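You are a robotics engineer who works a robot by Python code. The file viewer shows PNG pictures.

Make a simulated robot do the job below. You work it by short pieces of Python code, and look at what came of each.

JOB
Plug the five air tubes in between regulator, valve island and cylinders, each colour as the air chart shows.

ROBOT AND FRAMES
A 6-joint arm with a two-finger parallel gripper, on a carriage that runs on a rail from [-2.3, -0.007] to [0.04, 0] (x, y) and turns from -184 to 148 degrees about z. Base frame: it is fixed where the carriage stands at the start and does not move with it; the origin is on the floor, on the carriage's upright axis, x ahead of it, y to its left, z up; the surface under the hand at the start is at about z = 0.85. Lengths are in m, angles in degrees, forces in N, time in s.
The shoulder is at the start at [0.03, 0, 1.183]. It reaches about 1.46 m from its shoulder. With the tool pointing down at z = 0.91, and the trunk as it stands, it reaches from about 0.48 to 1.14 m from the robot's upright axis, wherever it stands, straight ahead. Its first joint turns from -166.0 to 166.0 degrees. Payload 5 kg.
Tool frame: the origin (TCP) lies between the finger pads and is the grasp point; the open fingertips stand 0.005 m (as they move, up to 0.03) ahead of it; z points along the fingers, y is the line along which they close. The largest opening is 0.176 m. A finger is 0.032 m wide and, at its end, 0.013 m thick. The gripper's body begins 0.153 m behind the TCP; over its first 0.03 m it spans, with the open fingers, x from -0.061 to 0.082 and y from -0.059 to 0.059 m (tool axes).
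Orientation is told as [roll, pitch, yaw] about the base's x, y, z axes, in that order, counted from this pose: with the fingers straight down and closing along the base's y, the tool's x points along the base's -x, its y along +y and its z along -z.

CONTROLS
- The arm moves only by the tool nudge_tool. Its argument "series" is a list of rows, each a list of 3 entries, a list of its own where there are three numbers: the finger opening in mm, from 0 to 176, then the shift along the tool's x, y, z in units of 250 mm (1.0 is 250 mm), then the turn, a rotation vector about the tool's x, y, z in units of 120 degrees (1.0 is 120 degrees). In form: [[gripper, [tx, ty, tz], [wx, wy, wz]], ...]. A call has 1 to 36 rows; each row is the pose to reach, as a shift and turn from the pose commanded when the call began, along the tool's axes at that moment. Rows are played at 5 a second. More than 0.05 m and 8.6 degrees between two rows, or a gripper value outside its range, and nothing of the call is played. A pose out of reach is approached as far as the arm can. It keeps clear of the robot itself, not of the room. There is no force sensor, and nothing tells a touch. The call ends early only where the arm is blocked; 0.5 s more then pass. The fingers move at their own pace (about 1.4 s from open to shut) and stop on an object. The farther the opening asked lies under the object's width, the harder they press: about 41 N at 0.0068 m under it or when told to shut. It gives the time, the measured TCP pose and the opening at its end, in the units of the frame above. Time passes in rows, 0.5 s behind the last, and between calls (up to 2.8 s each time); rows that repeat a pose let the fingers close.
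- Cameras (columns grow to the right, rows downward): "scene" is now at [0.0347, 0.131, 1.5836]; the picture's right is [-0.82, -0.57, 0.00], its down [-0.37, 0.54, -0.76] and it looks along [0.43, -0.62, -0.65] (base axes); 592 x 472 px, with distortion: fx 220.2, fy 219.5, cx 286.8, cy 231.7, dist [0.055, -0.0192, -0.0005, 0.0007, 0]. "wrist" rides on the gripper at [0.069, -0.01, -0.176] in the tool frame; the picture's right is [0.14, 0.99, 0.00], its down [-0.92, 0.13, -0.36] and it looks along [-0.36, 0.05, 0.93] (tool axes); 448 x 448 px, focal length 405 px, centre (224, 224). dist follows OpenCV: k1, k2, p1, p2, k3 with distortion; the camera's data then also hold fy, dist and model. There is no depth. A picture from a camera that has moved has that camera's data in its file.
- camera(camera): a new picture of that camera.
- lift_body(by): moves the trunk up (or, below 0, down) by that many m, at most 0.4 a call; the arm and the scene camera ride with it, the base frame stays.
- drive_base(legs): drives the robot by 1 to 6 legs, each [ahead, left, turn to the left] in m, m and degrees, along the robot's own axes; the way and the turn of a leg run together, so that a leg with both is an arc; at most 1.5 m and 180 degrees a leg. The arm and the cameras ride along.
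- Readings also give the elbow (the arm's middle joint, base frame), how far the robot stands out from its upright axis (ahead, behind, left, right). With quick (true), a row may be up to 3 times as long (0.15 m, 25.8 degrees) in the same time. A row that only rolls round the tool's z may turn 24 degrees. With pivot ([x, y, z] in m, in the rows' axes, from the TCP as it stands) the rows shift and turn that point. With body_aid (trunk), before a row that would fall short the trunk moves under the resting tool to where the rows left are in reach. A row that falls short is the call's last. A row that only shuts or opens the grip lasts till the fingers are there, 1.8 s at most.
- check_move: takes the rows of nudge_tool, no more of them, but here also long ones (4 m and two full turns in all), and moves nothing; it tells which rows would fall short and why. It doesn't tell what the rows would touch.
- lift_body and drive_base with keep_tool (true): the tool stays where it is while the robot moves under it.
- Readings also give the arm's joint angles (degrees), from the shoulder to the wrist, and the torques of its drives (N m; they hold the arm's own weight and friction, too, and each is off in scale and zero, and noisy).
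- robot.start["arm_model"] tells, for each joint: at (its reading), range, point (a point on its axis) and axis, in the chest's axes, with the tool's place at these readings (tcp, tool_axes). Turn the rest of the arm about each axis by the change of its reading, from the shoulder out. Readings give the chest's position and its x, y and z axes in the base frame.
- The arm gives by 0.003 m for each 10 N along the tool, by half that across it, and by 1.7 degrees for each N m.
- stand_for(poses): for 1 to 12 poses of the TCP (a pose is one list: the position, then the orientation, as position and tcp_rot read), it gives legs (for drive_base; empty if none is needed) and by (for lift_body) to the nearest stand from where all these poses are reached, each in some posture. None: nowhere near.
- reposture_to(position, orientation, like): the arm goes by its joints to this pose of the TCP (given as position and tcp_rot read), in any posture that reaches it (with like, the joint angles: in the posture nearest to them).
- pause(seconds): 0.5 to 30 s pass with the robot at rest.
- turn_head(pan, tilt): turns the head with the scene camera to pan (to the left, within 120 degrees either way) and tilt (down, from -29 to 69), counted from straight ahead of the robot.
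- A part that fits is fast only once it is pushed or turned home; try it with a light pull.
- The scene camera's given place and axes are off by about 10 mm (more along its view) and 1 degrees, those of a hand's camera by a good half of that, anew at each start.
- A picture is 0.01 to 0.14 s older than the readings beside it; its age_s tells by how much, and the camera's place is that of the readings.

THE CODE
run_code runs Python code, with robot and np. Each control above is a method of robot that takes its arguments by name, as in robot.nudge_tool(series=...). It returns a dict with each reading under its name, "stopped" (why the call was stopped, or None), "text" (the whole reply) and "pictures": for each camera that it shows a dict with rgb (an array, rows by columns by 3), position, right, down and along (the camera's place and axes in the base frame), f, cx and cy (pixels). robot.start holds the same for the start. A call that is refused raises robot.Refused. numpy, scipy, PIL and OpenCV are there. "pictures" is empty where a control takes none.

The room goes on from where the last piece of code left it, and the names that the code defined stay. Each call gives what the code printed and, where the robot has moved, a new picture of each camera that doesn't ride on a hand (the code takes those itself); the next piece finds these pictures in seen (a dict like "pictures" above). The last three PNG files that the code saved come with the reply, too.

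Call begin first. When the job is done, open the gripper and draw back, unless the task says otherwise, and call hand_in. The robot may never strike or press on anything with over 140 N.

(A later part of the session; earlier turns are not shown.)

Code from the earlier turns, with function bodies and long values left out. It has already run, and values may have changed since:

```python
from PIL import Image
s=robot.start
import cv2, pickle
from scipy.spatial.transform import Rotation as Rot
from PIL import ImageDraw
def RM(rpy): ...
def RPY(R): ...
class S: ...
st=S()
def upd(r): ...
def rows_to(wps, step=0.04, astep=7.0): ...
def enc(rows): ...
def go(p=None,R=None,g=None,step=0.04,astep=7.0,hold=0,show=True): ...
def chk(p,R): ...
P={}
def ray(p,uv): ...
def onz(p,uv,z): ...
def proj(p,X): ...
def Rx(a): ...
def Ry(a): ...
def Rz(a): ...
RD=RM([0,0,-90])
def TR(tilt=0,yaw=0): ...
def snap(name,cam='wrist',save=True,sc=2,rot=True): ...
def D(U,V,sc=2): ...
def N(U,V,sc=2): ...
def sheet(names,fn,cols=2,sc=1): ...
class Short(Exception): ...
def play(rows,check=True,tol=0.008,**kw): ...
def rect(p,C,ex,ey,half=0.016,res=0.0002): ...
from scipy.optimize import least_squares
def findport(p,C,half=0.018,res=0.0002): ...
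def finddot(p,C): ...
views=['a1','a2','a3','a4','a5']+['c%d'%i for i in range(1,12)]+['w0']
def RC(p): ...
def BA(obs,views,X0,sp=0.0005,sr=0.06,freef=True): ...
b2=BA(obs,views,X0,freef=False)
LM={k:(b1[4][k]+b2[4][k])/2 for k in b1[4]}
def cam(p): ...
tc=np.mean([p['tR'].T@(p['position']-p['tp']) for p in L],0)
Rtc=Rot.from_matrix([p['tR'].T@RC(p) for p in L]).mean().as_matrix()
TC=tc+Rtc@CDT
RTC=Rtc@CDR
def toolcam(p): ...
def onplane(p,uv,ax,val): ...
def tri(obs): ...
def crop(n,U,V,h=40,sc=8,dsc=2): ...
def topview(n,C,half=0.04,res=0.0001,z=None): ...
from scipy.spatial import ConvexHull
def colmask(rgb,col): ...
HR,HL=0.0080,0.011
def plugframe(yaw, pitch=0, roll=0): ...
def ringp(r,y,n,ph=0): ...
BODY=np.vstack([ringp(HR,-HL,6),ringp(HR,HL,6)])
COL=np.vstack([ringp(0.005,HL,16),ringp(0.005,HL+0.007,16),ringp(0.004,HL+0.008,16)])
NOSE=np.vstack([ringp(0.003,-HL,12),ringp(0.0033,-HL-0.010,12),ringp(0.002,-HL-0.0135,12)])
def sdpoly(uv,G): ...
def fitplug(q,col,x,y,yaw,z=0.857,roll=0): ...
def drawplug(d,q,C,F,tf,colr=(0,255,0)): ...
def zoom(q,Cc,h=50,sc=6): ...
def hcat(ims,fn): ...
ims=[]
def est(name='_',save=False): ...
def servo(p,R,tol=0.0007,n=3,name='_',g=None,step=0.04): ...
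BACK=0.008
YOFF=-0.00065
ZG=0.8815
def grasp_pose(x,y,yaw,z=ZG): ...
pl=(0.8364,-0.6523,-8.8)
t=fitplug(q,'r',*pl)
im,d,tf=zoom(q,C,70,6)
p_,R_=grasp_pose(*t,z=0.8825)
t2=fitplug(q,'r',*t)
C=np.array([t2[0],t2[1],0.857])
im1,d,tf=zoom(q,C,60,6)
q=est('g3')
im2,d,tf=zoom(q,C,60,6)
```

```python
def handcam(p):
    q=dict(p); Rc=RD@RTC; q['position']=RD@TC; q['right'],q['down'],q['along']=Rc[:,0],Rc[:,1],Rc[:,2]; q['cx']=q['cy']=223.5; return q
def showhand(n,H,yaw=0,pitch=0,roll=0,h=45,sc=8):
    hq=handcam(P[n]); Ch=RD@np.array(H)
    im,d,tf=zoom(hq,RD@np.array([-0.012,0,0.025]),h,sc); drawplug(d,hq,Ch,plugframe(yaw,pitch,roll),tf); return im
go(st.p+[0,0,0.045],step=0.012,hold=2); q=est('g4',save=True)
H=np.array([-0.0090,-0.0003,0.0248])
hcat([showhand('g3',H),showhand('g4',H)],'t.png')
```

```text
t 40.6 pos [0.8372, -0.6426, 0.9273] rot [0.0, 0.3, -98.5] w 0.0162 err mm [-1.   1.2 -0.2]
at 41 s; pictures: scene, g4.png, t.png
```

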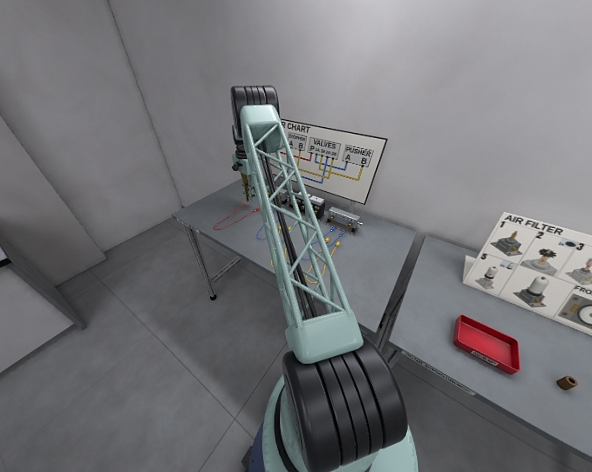

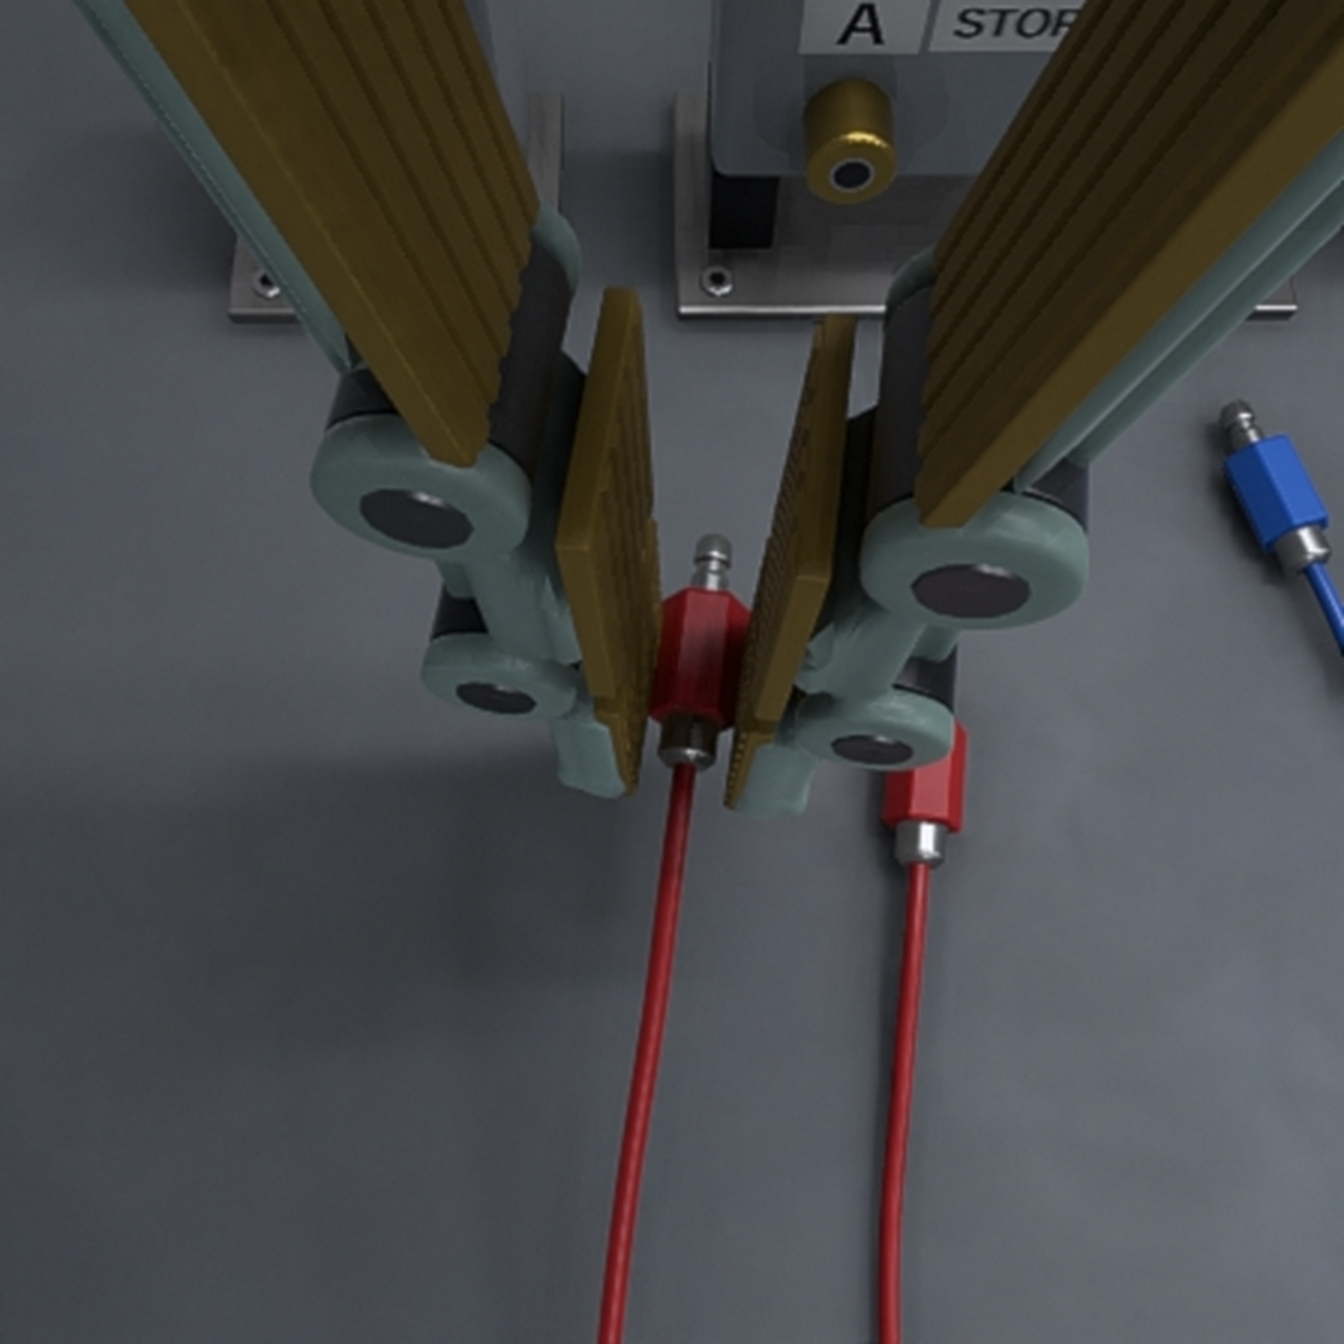

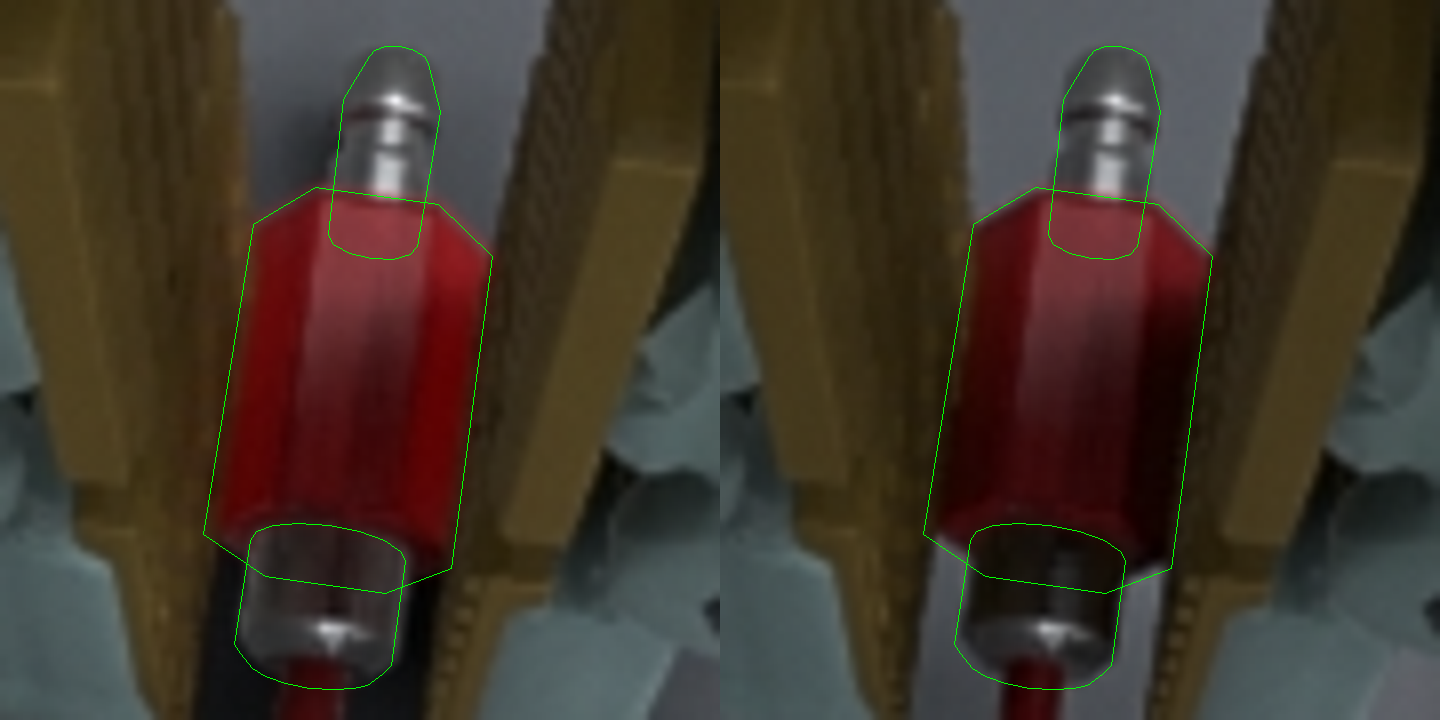

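```python
def bacam(n):
    i=views.index(n); dt,dr,fk,dv,_=b2; p=P[n]; R=RC(p); q=dict(p)
    q['position']=np.array(p['position'])+R@dt+dv[i,:3]; R=R@Rot.from_rotvec(dr).as_matrix()@Rot.from_rotvec(dv[i,3:]).as_matrix()
    q['right'],q['down'],q['along']=R[:,0],R[:,1],R[:,2]; q['cx']=q['cy']=223.5; return q
def guess(n,U,V,sc): return onz(cam(P[n]),D(U,V,sc),0.857)
G={'r2':('r',guess('a3',458,501,2),-8,['c3','c11','a3','a4']),
'bL1':('b',guess('a3',587,430,2),15,['c3','c2','c4','c5','c10','a2','a3','a4']),
'bL2':('b',guess('a3',657,423,2),12,['c3','c2','c4','c5','c6','c10','c7','a2','a3','a4']),
'yL1':('y',guess('a4',433,515,2),20,['c10','a3','a4','a5','a1']),
'yL2':('y',guess('a4',501,492,2),20,['c10','c7','a3','a4','a5','a1']),
'bR1':('b',guess('a5',504,298,2),-10,['c1','c8','c9','a1','a4','a5','a2']),
'bR2':('b',guess('a5',571,320,2),-5,['c1','c8','c9','a1','a4','a5']),
'yR1':('y',guess('a5',508,412,2),5,['c1','c9','a1','a4','a5']),
'yR2':('y',guess('a5',586,417,2),5,['c1','c9','a1','a5'])}
PL={}
for k,(col,g,yw,vs) in G.items():
    A=np.zeros((3,3)); b=np.zeros(3); ys=[]
    for n in vs:
        q_=bacam(n); t_=fitplug(q_,col,g[0],g[1],yw); X=np.array([t_[0],t_[1],0.857]); o=q_['position']; d=X-o; w=1/(d@d); d/=np.linalg.norm(d)
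        M=(np.eye(3)-np.outer(d,d))*w; A+=M; b+=M@o; ys.append(t_[2])
    X=np.linalg.solve(A,b); PL[k]=(col,X[0],X[1],np.median(ys)); print(k,np.round(X,4),np.round(ys,1))
```

```text
r2 [ 0.7869 -0.6449  0.8575] [-8.6 -8.4 -8.7 -7.5]
bL1 [ 0.7024 -0.7108  0.8575] [16.3 14.  15.5 14.2 13.8 13.6 14.3 13.6]
bL2 [ 0.654  -0.7232  0.8579] [15.8 13.9 14.9 14.2 14.  13.9 13.4 13.7 13.7 13.9]
yL1 [ 0.5752 -0.5852  0.8578] [28.3 24.7 27.8 28.3 28. ]
yL2 [ 0.5313 -0.609   0.8575] [28.4 28.2 24.  28.2 28.2 28.5]
bR1 [ 0.348  -0.74    0.8583] [-8.3 -8.3 -8.2 -7.8 -7.8 -7.8 -9.2]
bR2 [ 0.2957 -0.7283  0.8583] [-2.2 -2.5 -2.  -1.8 -1.8 -1.7]
yR1 [ 0.3342 -0.6459  0.8587] [6.3 6.1 6.6 6.1 6.5]
yR2 [ 0.2789 -0.6498  0.8585] [3.3 2.3 3.3 3.5]
at 41 s; pictures: none, as the robot has not moved
```

```python
def zpl(x): return 0.8584-(x-0.3)*0.0017
H=np.array([-0.0088,-0.0004,0.0243])
PYAW=0.2
AX=Rz(PYAW)@np.array([0,1.,0])   # out of the port
def portR(roll=0,pitch=0): return Rz(PYAW)@Ry(-roll)@Rx(-pitch)@RD
def tcp_for(port,gap,R):
    # gap: nose tip to port face (negative = inside)
    return LM[port]+AX*gap-R@(H+[-0.025,0,0])
def look(port,name='_',vis=True):
    q=est(name); X=LM[port]; f=findport(q,X) if vis else None
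    corr=np.zeros(3)
    if f is not None:
        o,d=ray(q,f[0]); Xs=o+d*((X-o)@d); corr=X-Xs
    tip=q['ep']+q['eR']@(H+[-0.025,0,0])+corr
    rel=tip-X
    print('  tip-hole mm',np.round(rel*1000,1),'vis corr',np.round(corr*1000,1),None if f is None else round(float(f[1]),2),'axis',np.round(q['eR'][:,0],3))
    return q,rel,corr
def showport(q,port,corr=np.zeros(3),h=55,sc=7):
    im,d,tf=zoom(q,q['ep']+q['eR']@np.array([-0.024,0,0.025]),h,sc)
    drawplug(d,q,q['ep']+q['eR']@H,q['eR']@RD,tf)
    for r_ in (0.0047,0.010):
        pl=[tf(u) for u in proj(q,ringp(r_,0,24)+LM[port]-corr)]; d.line(pl+pl[:1],fill=(255,0,255))
    return im
R=portR(18)
go(tcp_for('OUT',0.030,R),R,step=0.02,astep=4,hold=1)
q,rel,corr=look('OUT'); im1=showport(q,'OUT',corr)
go(tcp_for('OUT',0.008,R),R,step=0.01,hold=1)
q,rel,corr=look('OUT'); im2=showport(q,'OUT',corr)
hcat([im1,im2],'t.png'); print(st.last['text'])
```

```text
t 42.4 pos [0.8991, -0.6968, 0.924] rot [18.3, 0.1, -89.7] w 0.0162 err mm [-0.2  1.   0.4]
  tip-hole mm [-1.  30.8  0.5] vis corr [-0.4  0.  -0.2] 0.89 axis [-0.006  1.     0.002]
t 43.4 pos [0.8982, -0.7179, 0.924] rot [18.3, 0.2, -89.5] w 0.0162 err mm [-1.2  1.9  0.4]
  tip-hole mm [-1.   9.4  0.3] vis corr [0. 0. 0.] 0.9 axis [-0.007  1.     0.004]
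t: 43.4
position: [0.8982, -0.7179, 0.924]
tcp_rot: [18.3, 0.2, -89.5]
width: 0.0162
joint angles: [43.3, 65.6, 0.0, 51.1, 16.3, 51.1, 37.5]
joint torques: [-2.6, -84.49, 0.85, -25.47, 1.42, -0.68, -0.74]
elbow: [0.4744, -0.4191, 1.4098]
joints allow a turn about the tool's z of: [130.0, -210.0]
trunk travel left (down, up): [-0.15, 0.2]
robot x, y, heading: [-0.0004, -0.002, -0.0]
stands out: [0.93, 2.53, 0.341, 0.792]
chest position: [0.0009, 0.0001, 1.1824]
chest axes: [[1.0, 0.0, 0.0001], [0.0, 1.0, -0.0001], [-0.0001, 0.0001, 1.0]]
head pan, tilt: [-55.3, 40.6]
at 43 s; pictures: scene, t.png
```

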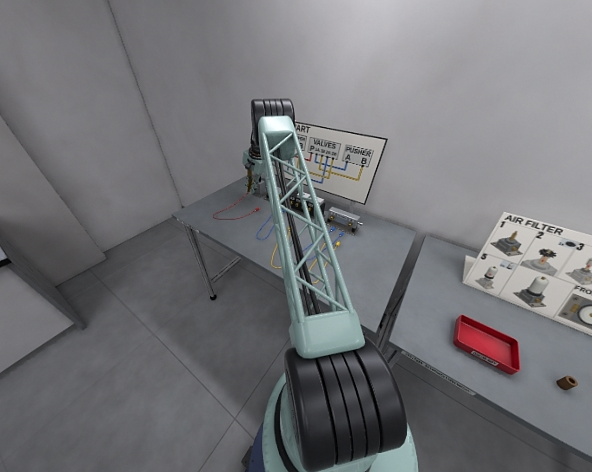

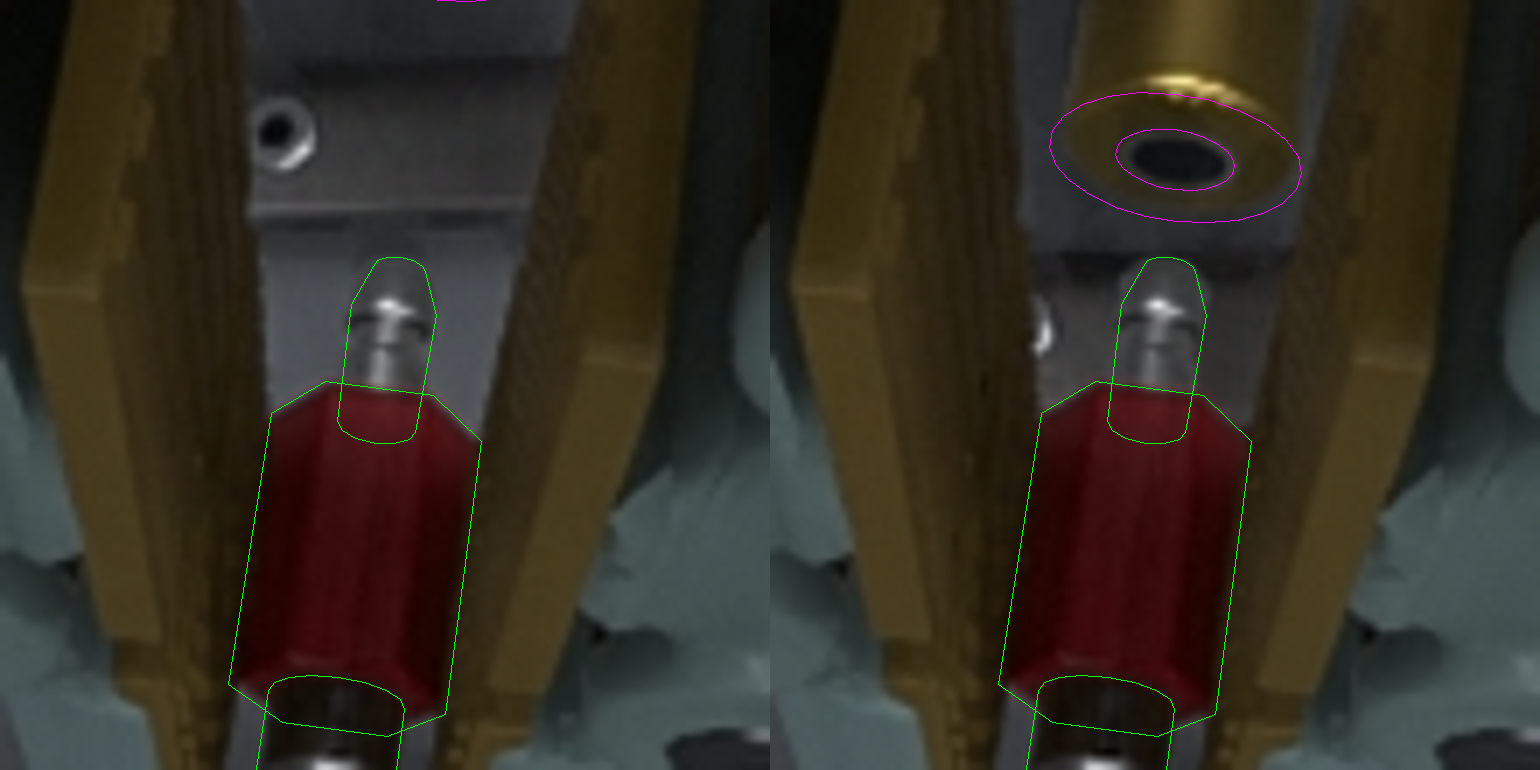

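```python
def stepin(port,gap,rel,lat=0.8,vis=True,show=True):
    d=-rel*lat; d[1]=gap-rel[1]
    go(st.p+d,hold=1,show=False,step=0.005)
    q,rel,corr=look(port,vis=vis); print('   tq',st.last['joint torques'],'w',st.w)
    return q,rel,corr
def push(port,dy,dx=0,dz=0):
    go(st.p-AX*dy+[dx,0,dz],hold=1,show=False,step=0.003)
    q,rel,corr=look(port,vis=False); print('   lag',np.round((q['ep']-st.p)*1000,1),'tq',st.last['joint torques'],'w',st.w)
    return q,rel
q,rel,corr=stepin('OUT',0.004,rel); ims=[showport(q,'OUT',corr,40,6)]
if np.hypot(rel[0],rel[2])<0.001:
    for dy in (0.006,0.004):
        q,rel=push('OUT',dy); ims.append(showport(q,'OUT',h=40,sc=6))
hcat(ims,'t.png')
```

```text
tip-hole mm [-0.1  3.6  0.3] vis corr [-0.9 -0.1 -0.2] 0.91 axis [-0.005  1.     0.001]
   tq [-2.68, -84.4, 0.75, -25.74, 1.44, -0.7, -0.74] w 0.0162
  tip-hole mm [-0.1 -2.6 -0.4] vis corr [0. 0. 0.] None axis [-0.007  1.     0.003]
   lag [-1.1  0.7 -0.2] tq [-2.7, -86.3, 0.69, -25.55, 1.47, -0.67, -0.71] w 0.0162
  tip-hole mm [-0.5 -4.9 -0.2] vis corr [0. 0. 0.] None axis [-0.007  1.     0.004]
   lag [-1.6  2.3  0.1] tq [-1.74, -85.92, 0.84, -27.1, 1.06, -1.75, -0.8] w 0.0162
at 46 s; pictures: scene, t.png
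```

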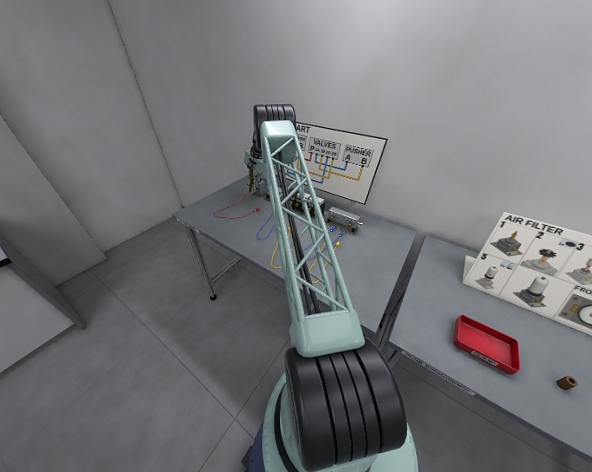

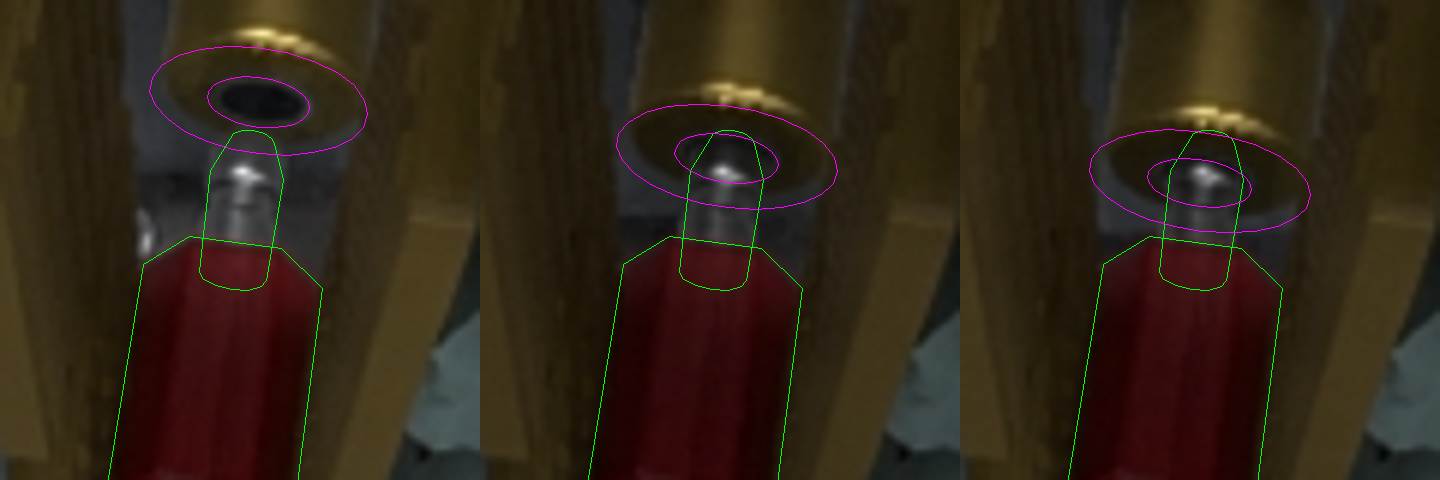

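```python
AM=s['arm_model']
def jac(qj):
    Rr=np.eye(3); tr=np.zeros(3); axs=[]; pts_=[]
    for i in range(7):
        a=np.array(AM['axis'][i]); p0=np.array(AM['point'][i])
        axs.append(Rr@a); pts_.append(Rr@p0+tr)
        if np.linalg.norm(a)<0.5: continue
        Ri=Rot.from_rotvec(a/np.linalg.norm(a)*np.radians(qj[i]-AM['at'][i])).as_matrix()
        tr=tr+Rr@(p0-Ri@p0); Rr=Rr@Ri
    tcp=Rr@np.array(AM['tcp'])+tr; Rt=Rr@np.array(AM['tool_axes']).T
    pt=tcp+Rt@np.array([-0.02,0,0.025])
    return np.array([np.cross(a,pt-p0) for a,p0 in zip(axs,pts_)])
def force(tq0):
    J=jac(st.last['joint angles']); d=np.array(st.last['joint torques'])-tq0
    W=np.array([1/1.5,1/2.0,0,1/1.0,1/0.3,1/0.3,1/0.3])
    return np.linalg.lstsq(J*W[:,None],d*W,rcond=None)[0]   # force the arm exerts
st.tq0=np.array([-2.68,-85,0.75,-25.6,1.45,-0.68,-0.73])
def push(port,dy,dx=0,dz=0):
    go(st.p-AX*dy+[dx,0,dz],hold=1,show=False,step=0.003)
    q=est(); rel=q['ep']+q['eR']@(H+[-0.025,0,0])-LM[port]; F=force(st.tq0)
    print('  push',dy,'tip',np.round(rel*1000,1),'lag',np.round((q['ep']-st.p)*1000,1),'F',np.round(F,1),'w',st.w)
    return q,rel,F
print(force(st.tq0))
ims=[]
for dy in (0.003,0.003,0.003):
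    q,rel,F=push('OUT',dy); ims.append(showport(q,'OUT',h=40,sc=6))
    if np.linalg.norm(F)>30: break
hcat(ims,'t.png')
```

```text
[ 1.20092958 -2.91725327 -0.02454959]
  push 0.003 tip [-0.2 -8.1 -0.3] lag [-1.1  2.2 -0. ] F [ 0.8 -4.   1.7] w 0.0162
  push 0.003 tip [ 0.8 -9.1  0.2] lag [-0.2  4.   0.6] F [ 2.2 -8.4  1.3] w 0.0162
  push 0.003 tip [  0.4 -10.   -0.2] lag [-0.6  6.   0.4] F [  4.2 -12.6  -0.5] w 0.0162
at 48 s; pictures: scene, t.png
```

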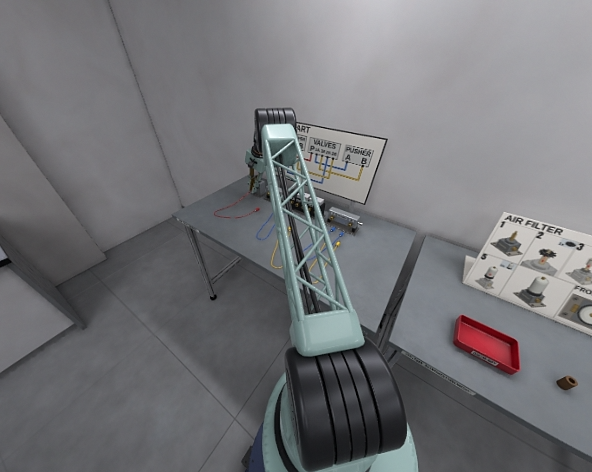

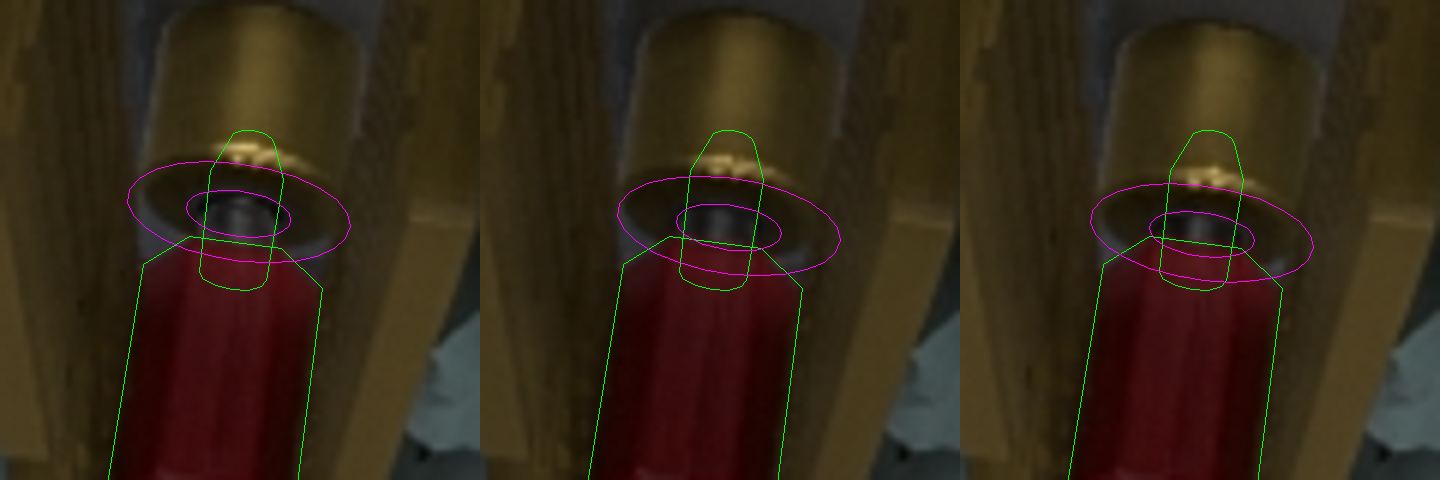

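```python
ims=[]
for dy in (0.002,0.002,0.002,0.002):
    q,rel,F=push('OUT',dy); ims.append(showport(q,'OUT',h=35,sc=6))
    if np.linalg.norm(F)>28 or rel[1]<-0.0135: break
hcat(ims,'t.png')
```

```text
push 0.002 tip [  0.9 -13.1   0.3] lag [-0.1  4.9  0.8] F [ 1.9 -9.9  0.3] w 0.0162
  push 0.002 tip [ -0.4 -14.7   0.2] lag [-1.3  5.4  0.8] F [  4.2 -12.1  -0.1] w 0.0162
at 49 s; pictures: scene, t.png
```

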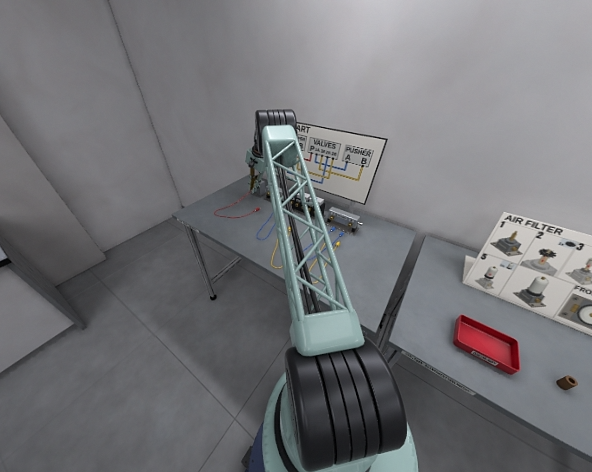

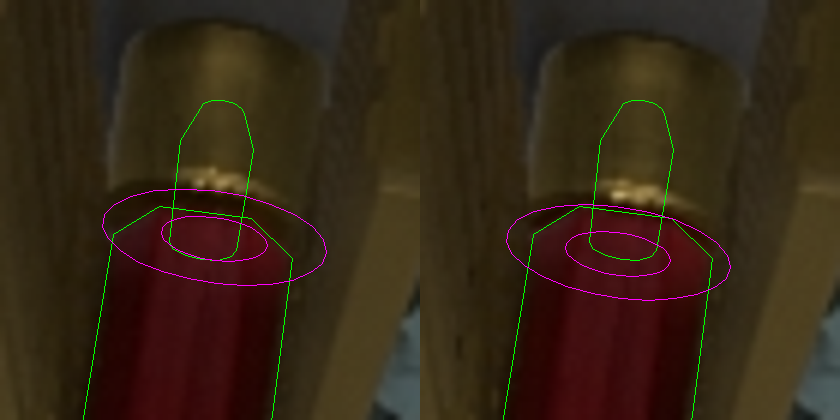

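```python
ims=[]
for dy in (0.002,0.002):
    q,rel,F=push('OUT',dy)
ims.append(showport(q,'OUT',h=35,sc=6))
for dy in (-0.008,-0.003,-0.002):
    q,rel,F=push('OUT',dy); ims.append(showport(q,'OUT',h=35,sc=6))
    if F[1]>8: break
hcat(ims,'t.png')
```

```text
OFF [ 0.90030347 -0.75011823  0.92340047] t: 49.4
position: [0.8996, -0.7417, 0.9233]
tcp_rot: [18.0, 0.9, -89.6]
width: 0.0162
joint angles: [44.3, 68.4, 0.0, 44.4, 15.9, 55.8, 37.9]
joint torques: [8.02, -88.21, 0.56, -33.17, -0.42, -6.95, -0.95]
elbow: [0.4742, -0.4333, 1.3789]
joints allow a turn about the tool's z of: [130.0, -210.0]
trunk travel left (down, up): [-0.15, 0.2]
robot x, y, heading: [-0.0005, -0.002, -0.0]
stands out: [0.93, 2.53, 0.342, 0.818]
chest position: [-0.0003, 0.0001, 1.1821]
chest axes: [[1.0, 0.0004, 0.0003], [-0.0004, 1.0, -0.0006], [-0.0003, 0.0006, 1.0]]
head pan, tilt: [-55.3, 40.6]
Traceback (most recent call last):
  File "code21", line 4, in <module>
    q,rel,F=push('OUT',dy)
            ~~~~^^^^^^^^^^
  File "code19", line 20, in push
    go(st.p-AX*dy+[dx,0,dz],hold=1,show=False,step=0.003)
    ~~^^^^^^^^^^^^^^^^^^^^^^^^^^^^^^^^^^^^^^^^^^^^^^^^^^^
  File "code2", line 44, in go
    r=play(rows)
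  File "code8", line 18, in play
    print('OFF',st.p,r['text']); st.p=st.mp.copy(); st.R=st.mR.copy(); raise Short('off')
                                                                       ^^^^^^^^^^^^^^^^^^
Short: off
at 49 s; pictures: scene
```

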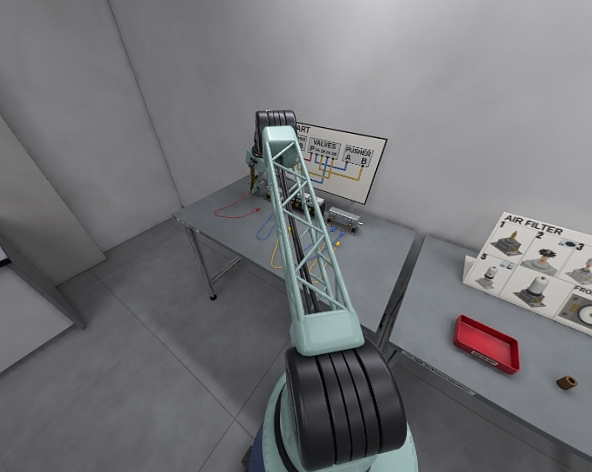

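```python
st.p=np.array([0.90030347,-0.75011823,0.92340047]); st.R=portR(18)
print(force(st.tq0))
def push(port,dy,dx=0,dz=0):
    rows=rows_to([(st.p-AX*dy+[dx,0,dz],st.R,st.g)],0.003); play(rows+rows[-1:],tol=0.018)
    q=est(); rel=q['ep']+q['eR']@(H+[-0.025,0,0])-LM[port]; F=force(st.tq0)
    print('  push',dy,'tip',np.round(rel*1000,1),'lag',np.round((q['ep']-st.p)*1000,1),'F',np.round(F,1),'w',st.w)
    return q,rel,F
ims=[]
q,rel,F=push('OUT',0.0015); ims.append(showport(q,'OUT',h=35,sc=6))
for dy in (-0.009,-0.003,-0.002):
    q,rel,F=push('OUT',dy); ims.append(showport(q,'OUT',h=35,sc=6))
    if F[1]>7: break
hcat(ims,'t.png')
```

```text
[  6.63855154 -17.75483198  -1.33675714]
  push 0.0015 tip [  0.4 -13.8  -0.6] lag [-0.5  9.7  0.2] F [  6.1 -21.5  -1.3] w 0.0162
  push -0.009 tip [  0.6 -14.8  -0.4] lag [-0.4  0.  -0.1] F [ 0.3 -1.2  1.2] w 0.0162
  push -0.003 tip [  0.2 -14.1  -1. ] lag [-0.9 -2.1 -1. ] F [-3.3  7.8  2.2] w 0.0162
at 51 s; pictures: scene, t.png
```

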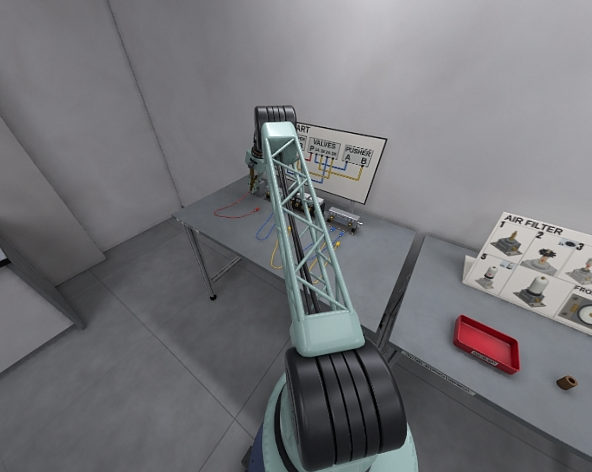

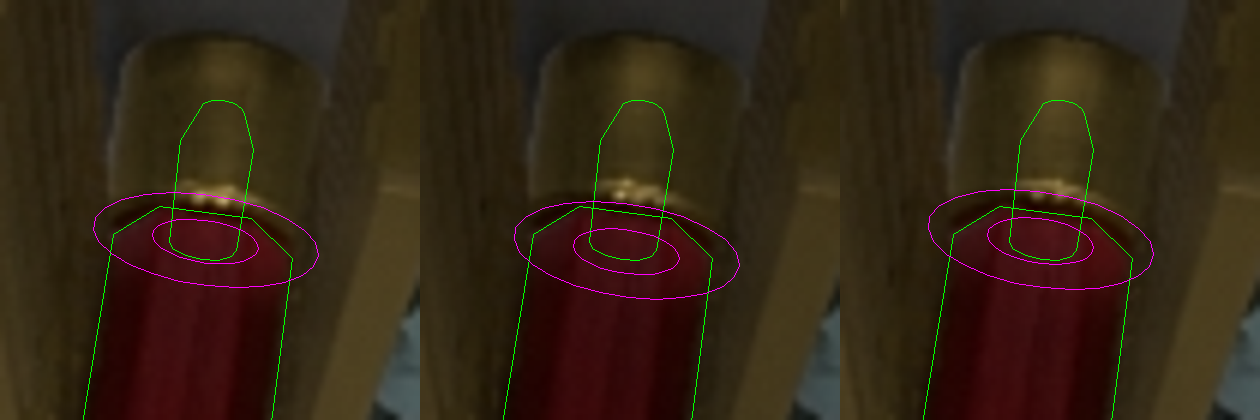

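```python
q,rel,F=push('OUT',0.003)
go(g=27,hold=3)
go(st.p-st.R[:,2]*0.05+[0,0.004,0],step=0.012)
go([0.80,-0.63,1.03],TR(0),g=90,hold=1); snap('o1',sc=3)
```

```text
push 0.003 tip [ -0.5 -13.7  -0.9] lag [-1.5  1.1 -0.8] F [-0.7  3.4  1.9] w 0.0162
t 53.2 pos [0.8998, -0.7417, 0.9219] rot [18.0, 0.3, -89.6] w 0.0265 err mm [-0.5  0.9 -1.5]
t 54.7 pos [0.8849, -0.7374, 0.9718] rot [18.0, 0.3, -89.7] w 0.0265 err mm [0.1 1.3 0.8]
t 56.1 pos [0.7978, -0.6281, 1.0307] rot [0.5, 0.0, -89.7] w 0.0901 err mm [-2.2  1.9  0.7]
at 56 s; pictures: scene, o1.png
```

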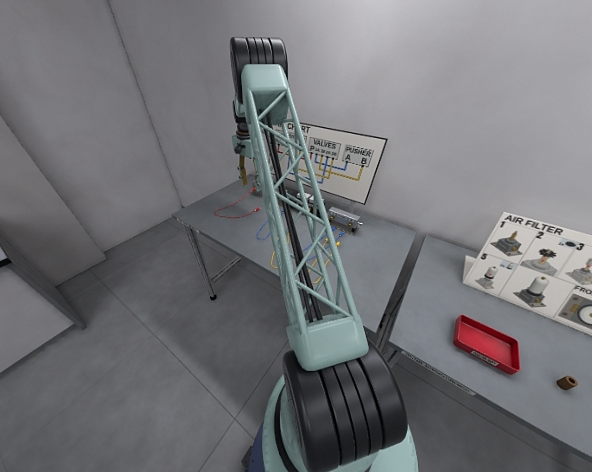

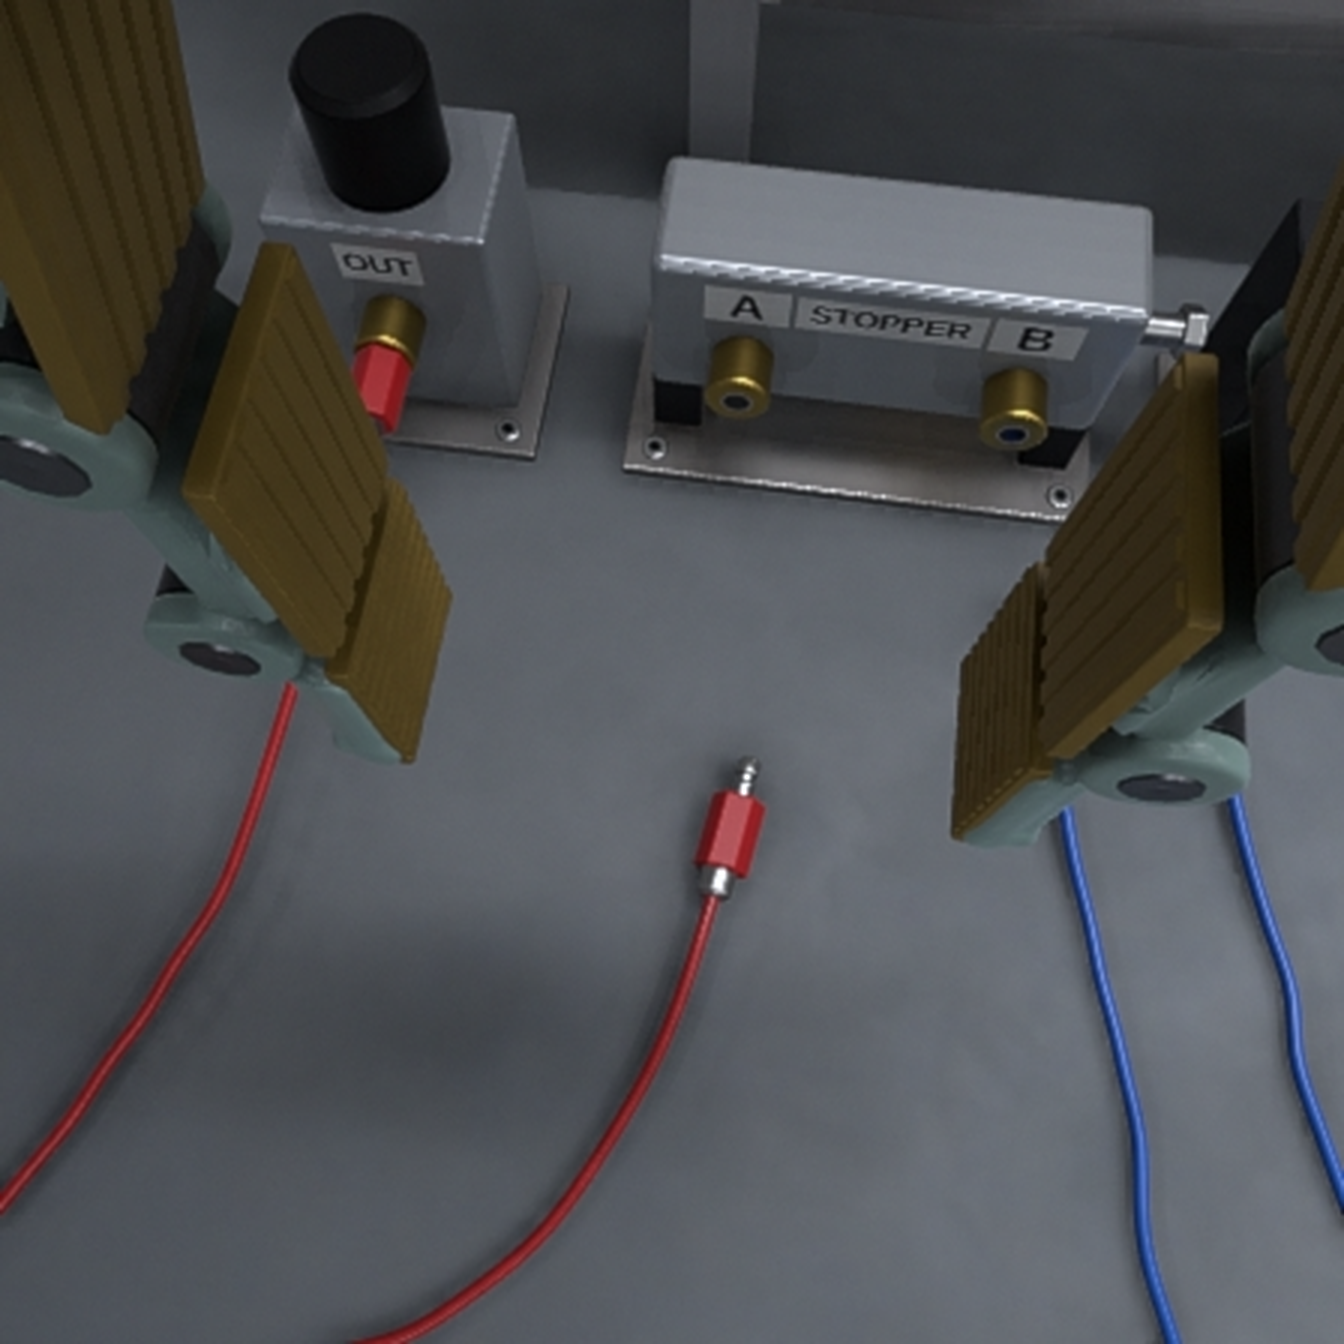

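```python
def mapview(names,fn='map.png',x0=1.05,x1=0.15,y0=-0.84,y1=-0.34,res=0.0006,z=0.853):
    xs=np.arange(x0,x1,-res); ys=np.arange(y0,y1,res)
    X=np.stack(list(np.meshgrid(xs,ys))+[np.full((len(ys),len(xs)),z)],-1)
    out=np.zeros(X.shape,np.uint8); best=np.full(X.shape[:2],1e9)
    for n in names:
        q_=cam(P[n]); uv=proj(q_,X).astype(np.float32); im=cv2.remap(q_['rgb'],uv[...,0],uv[...,1],cv2.INTER_CUBIC)
        ok=(uv.min(-1)>1)&(uv.max(-1)<446)&~((uv[...,0]>388)&(uv[...,1]>215)&(uv[...,1]<352))&~((uv[...,0]<28)&(uv[...,1]>160)&(uv[...,1]<255))
        ok=(uv.min(-1)>1)&(uv.max(-1)<446)&~((uv[...,0]>388)&(uv[...,1]>215)&(uv[...,1]<352))&~((uv[...,0]<28)&(uv[...,1]>160)&(uv[...,1]<255))
        c=np.abs(X[...,0]-q_['position'][0]); m=ok&(c<best); out[m]=im[m]; best[m]=c[m]
    im=Image.fromarray(out); d=ImageDraw.Draw(im)
    for x in np.arange(0.2,1.05,0.1): u=(x0-x)/res; d.line([(u,0),(u,12)],fill='white'); d.text((u+2,12),'%.1f'%x,fill='white')
    for y in np.arange(-0.8,-0.35,0.1): v=(y-y0)/res; d.line([(0,v),(12,v)],fill='white'); d.text((14,v),'%.1f'%y,fill='white')
    im.save(fn)
def survey(xs=(0.80,0.58,0.36),tag='m'):
    ns=[]
    for x in xs:
        go([x,-0.53,1.20],TR(-5),g=176,hold=1,show=False); snap(tag+str(x),save=False); ns.append(tag+str(x))
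    mapview(ns)
survey()
```

```text
at 61 s; pictures: scene, map.png
```

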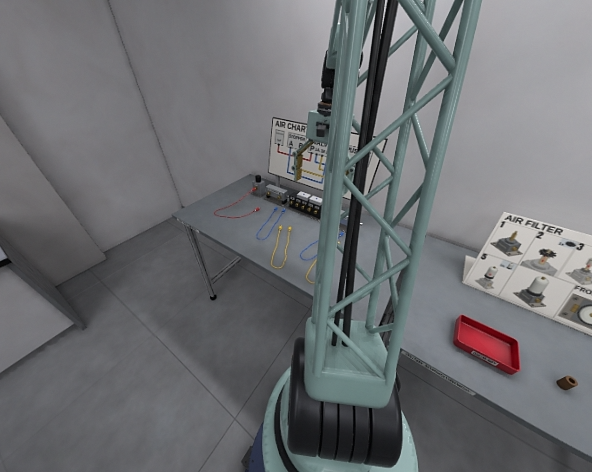

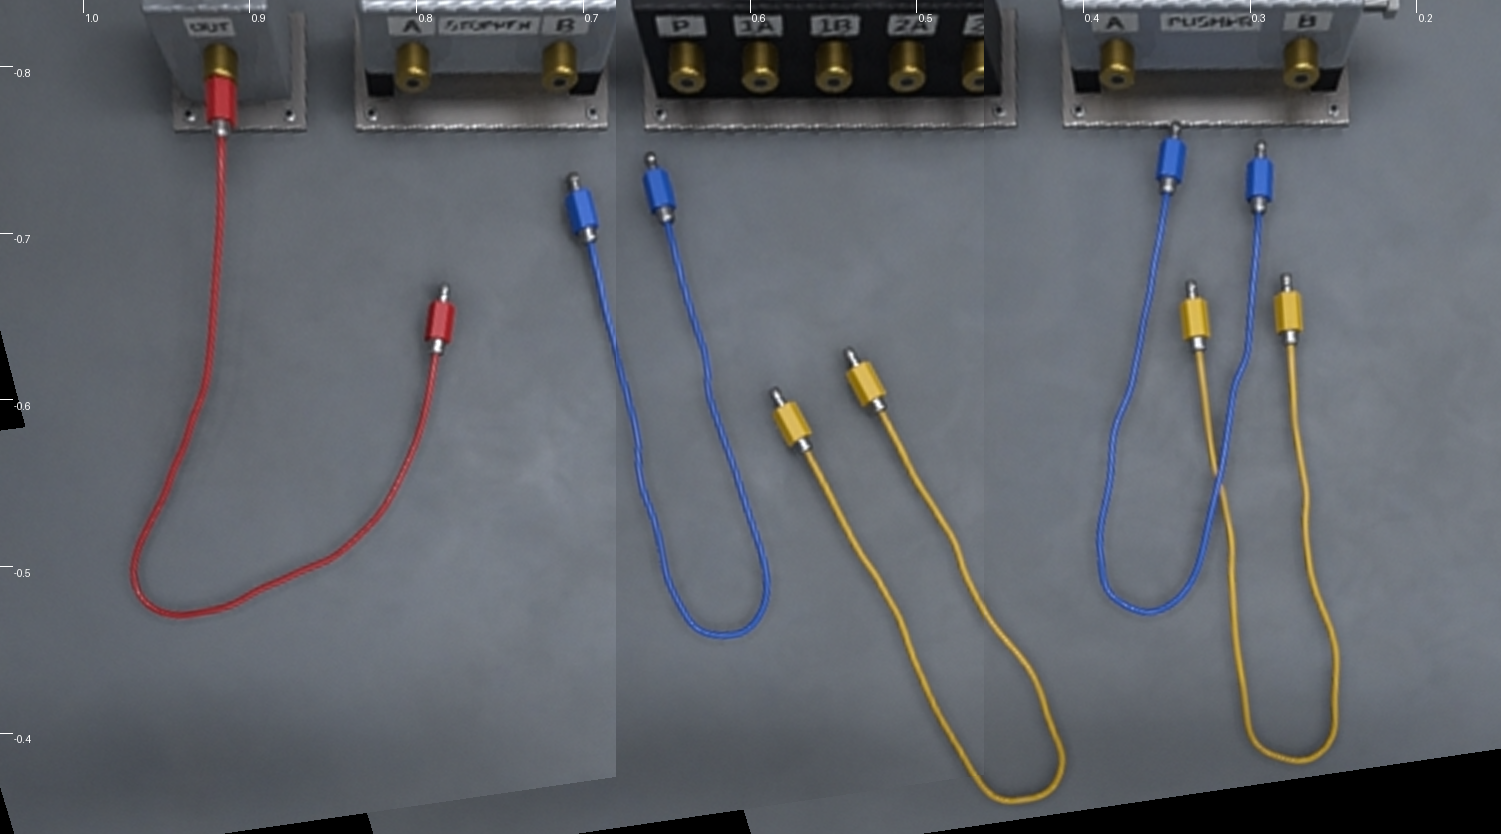

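```python
def lift_to(z=0.99):
    if st.p[2]<z-1e-4: go([st.p[0],st.p[1],z],step=0.02,show=False)
def hover(col,x,y,yaw,g=30,zc=0.99,dyaw=0):
    lift_to(zc)
    p_,R_=grasp_pose(x,y,yaw+dyaw,z=max(zc,0.95)); go(p_,R_,g=g,show=False)
    p_,R_=grasp_pose(x,y,yaw+dyaw,z=0.915); go(p_,R_,step=0.025,hold=1,show=False)
    q=est('hv'); t=fitplug(q,col,x,y,yaw,z=zpl(x)); print('plug',np.round(t,4))
    C=np.array([t[0],t[1],zpl(x)]); im,d,tf=zoom(q,C,75,4); drawplug(d,q,C,plugframe(t[2]),tf)
    return t,im
def grab(col,t,lift=0.03):
    global H
    z=zpl(t[0]); p_,R_=grasp_pose(*t,z=z+0.0248)
    go(p_,R_,step=0.012,hold=1,show=False)
    for i in range(3):
        q=est('gr'); t=fitplug(q,col,*t,z=z); C=np.array([t[0],t[1],z]); h=q['eR'].T@(C-q['ep'])
        print('in tool',np.round(h*1000,1),'yaw diff',round(t[2]-(RPY(q['eR'])[2]+90),1))
        e=h-np.array([-0.0088,-0.0004,0.0248])
        if abs(e[0])<0.0014 and abs(e[1])<0.0025 and -0.0015<e[2]<0.0012 or i==2: break
        go(st.p+0.8*q['eR']@e,hold=1,show=False)
    go(g=0,hold=2,show=False); est('gc')
    H=np.array([h[0],-0.0004,h[2]])
    go(st.p+[0,0,lift],step=0.012,hold=1,show=False); est('gl'); print('w',st.w,'H',np.round(H*1000,1))
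    return showhand('gl',H,h=42,sc=7)
t,im1=hover('r',*PL['r2'][1:])
im2=grab('r',t)
hcat([im1,im2],'t.png')
```

```text
plug [ 0.7871 -0.6446 -7.7684]
in tool [-8.5  0.4 24.8] yaw diff -0.6
w 0.0159 H [-8.5 -0.4 24.8]
at 69 s; pictures: scene, t.png
```

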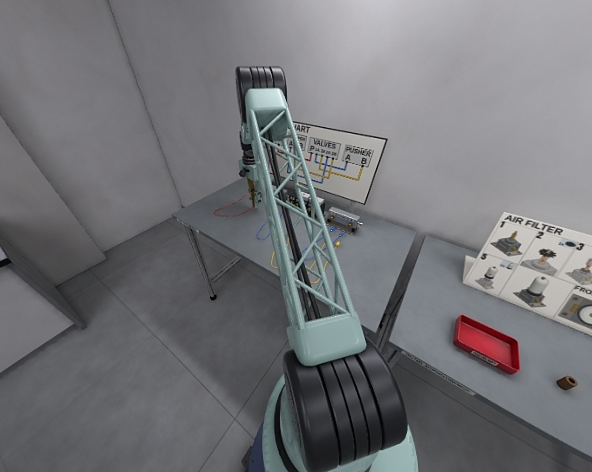

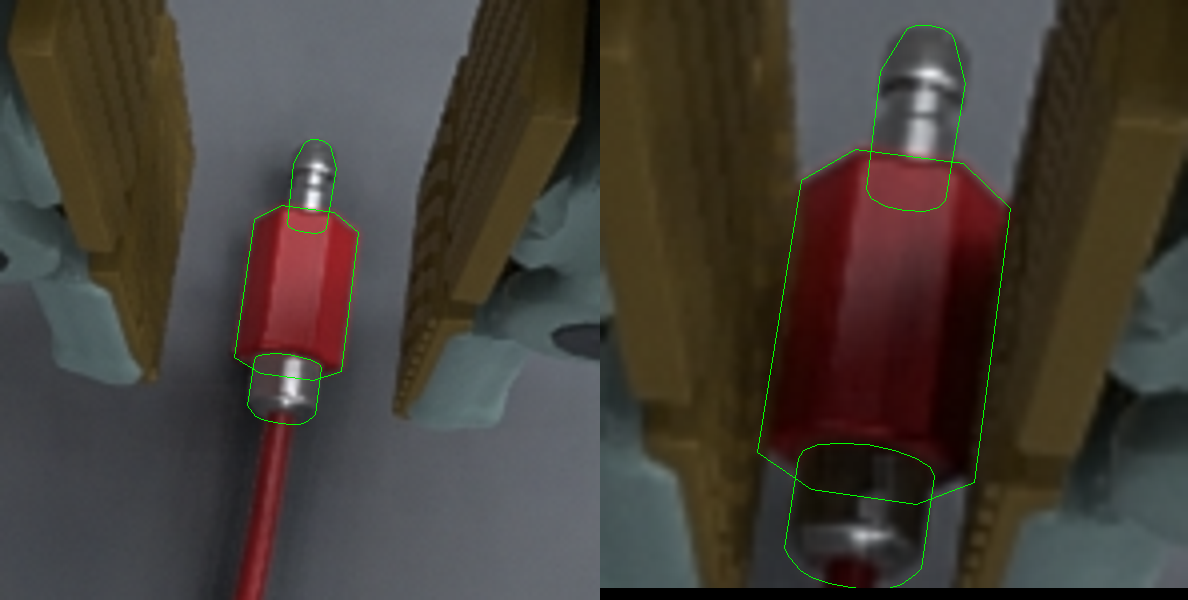

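```python
p_,R_=grasp_pose(0.853,-0.655,-10,z=0.905); go(p_,R_,step=0.02,show=False)
p_[2]=zpl(0.85)+H[2]+0.0008; go(p_,R_,step=0.01,hold=1)
go(g=30,hold=3,show=False)
go(st.p+[0,0,0.035],step=0.015,hold=1,show=False); q=est(); t=fitplug(q,'r',0.853,-0.655,-10,z=zpl(0.85)); print(t); PL['r2']=('r',)+t
t,im1=hover('b',*PL['bL1'][1:],zc=0.95)
im2=grab('b',t,lift=0.045)
hcat([im1,im2],'t.png')
```

```text
t 71.0 pos [0.8541, -0.6445, 0.882] rot [0.0, 0.3, -99.7] w 0.0159 err mm [-0.9  2.7 -1. ]
(np.float64(0.8514491496025467), np.float64(-0.6542841801816317), np.float64(-6.794993322954692))
plug [ 0.7016 -0.7102 14.1773]
in tool [-9.1  1.5 24.3] yaw diff -0.2
w 0.0161 H [-9.1 -0.4 24.3]
at 80 s; pictures: scene, t.png
```

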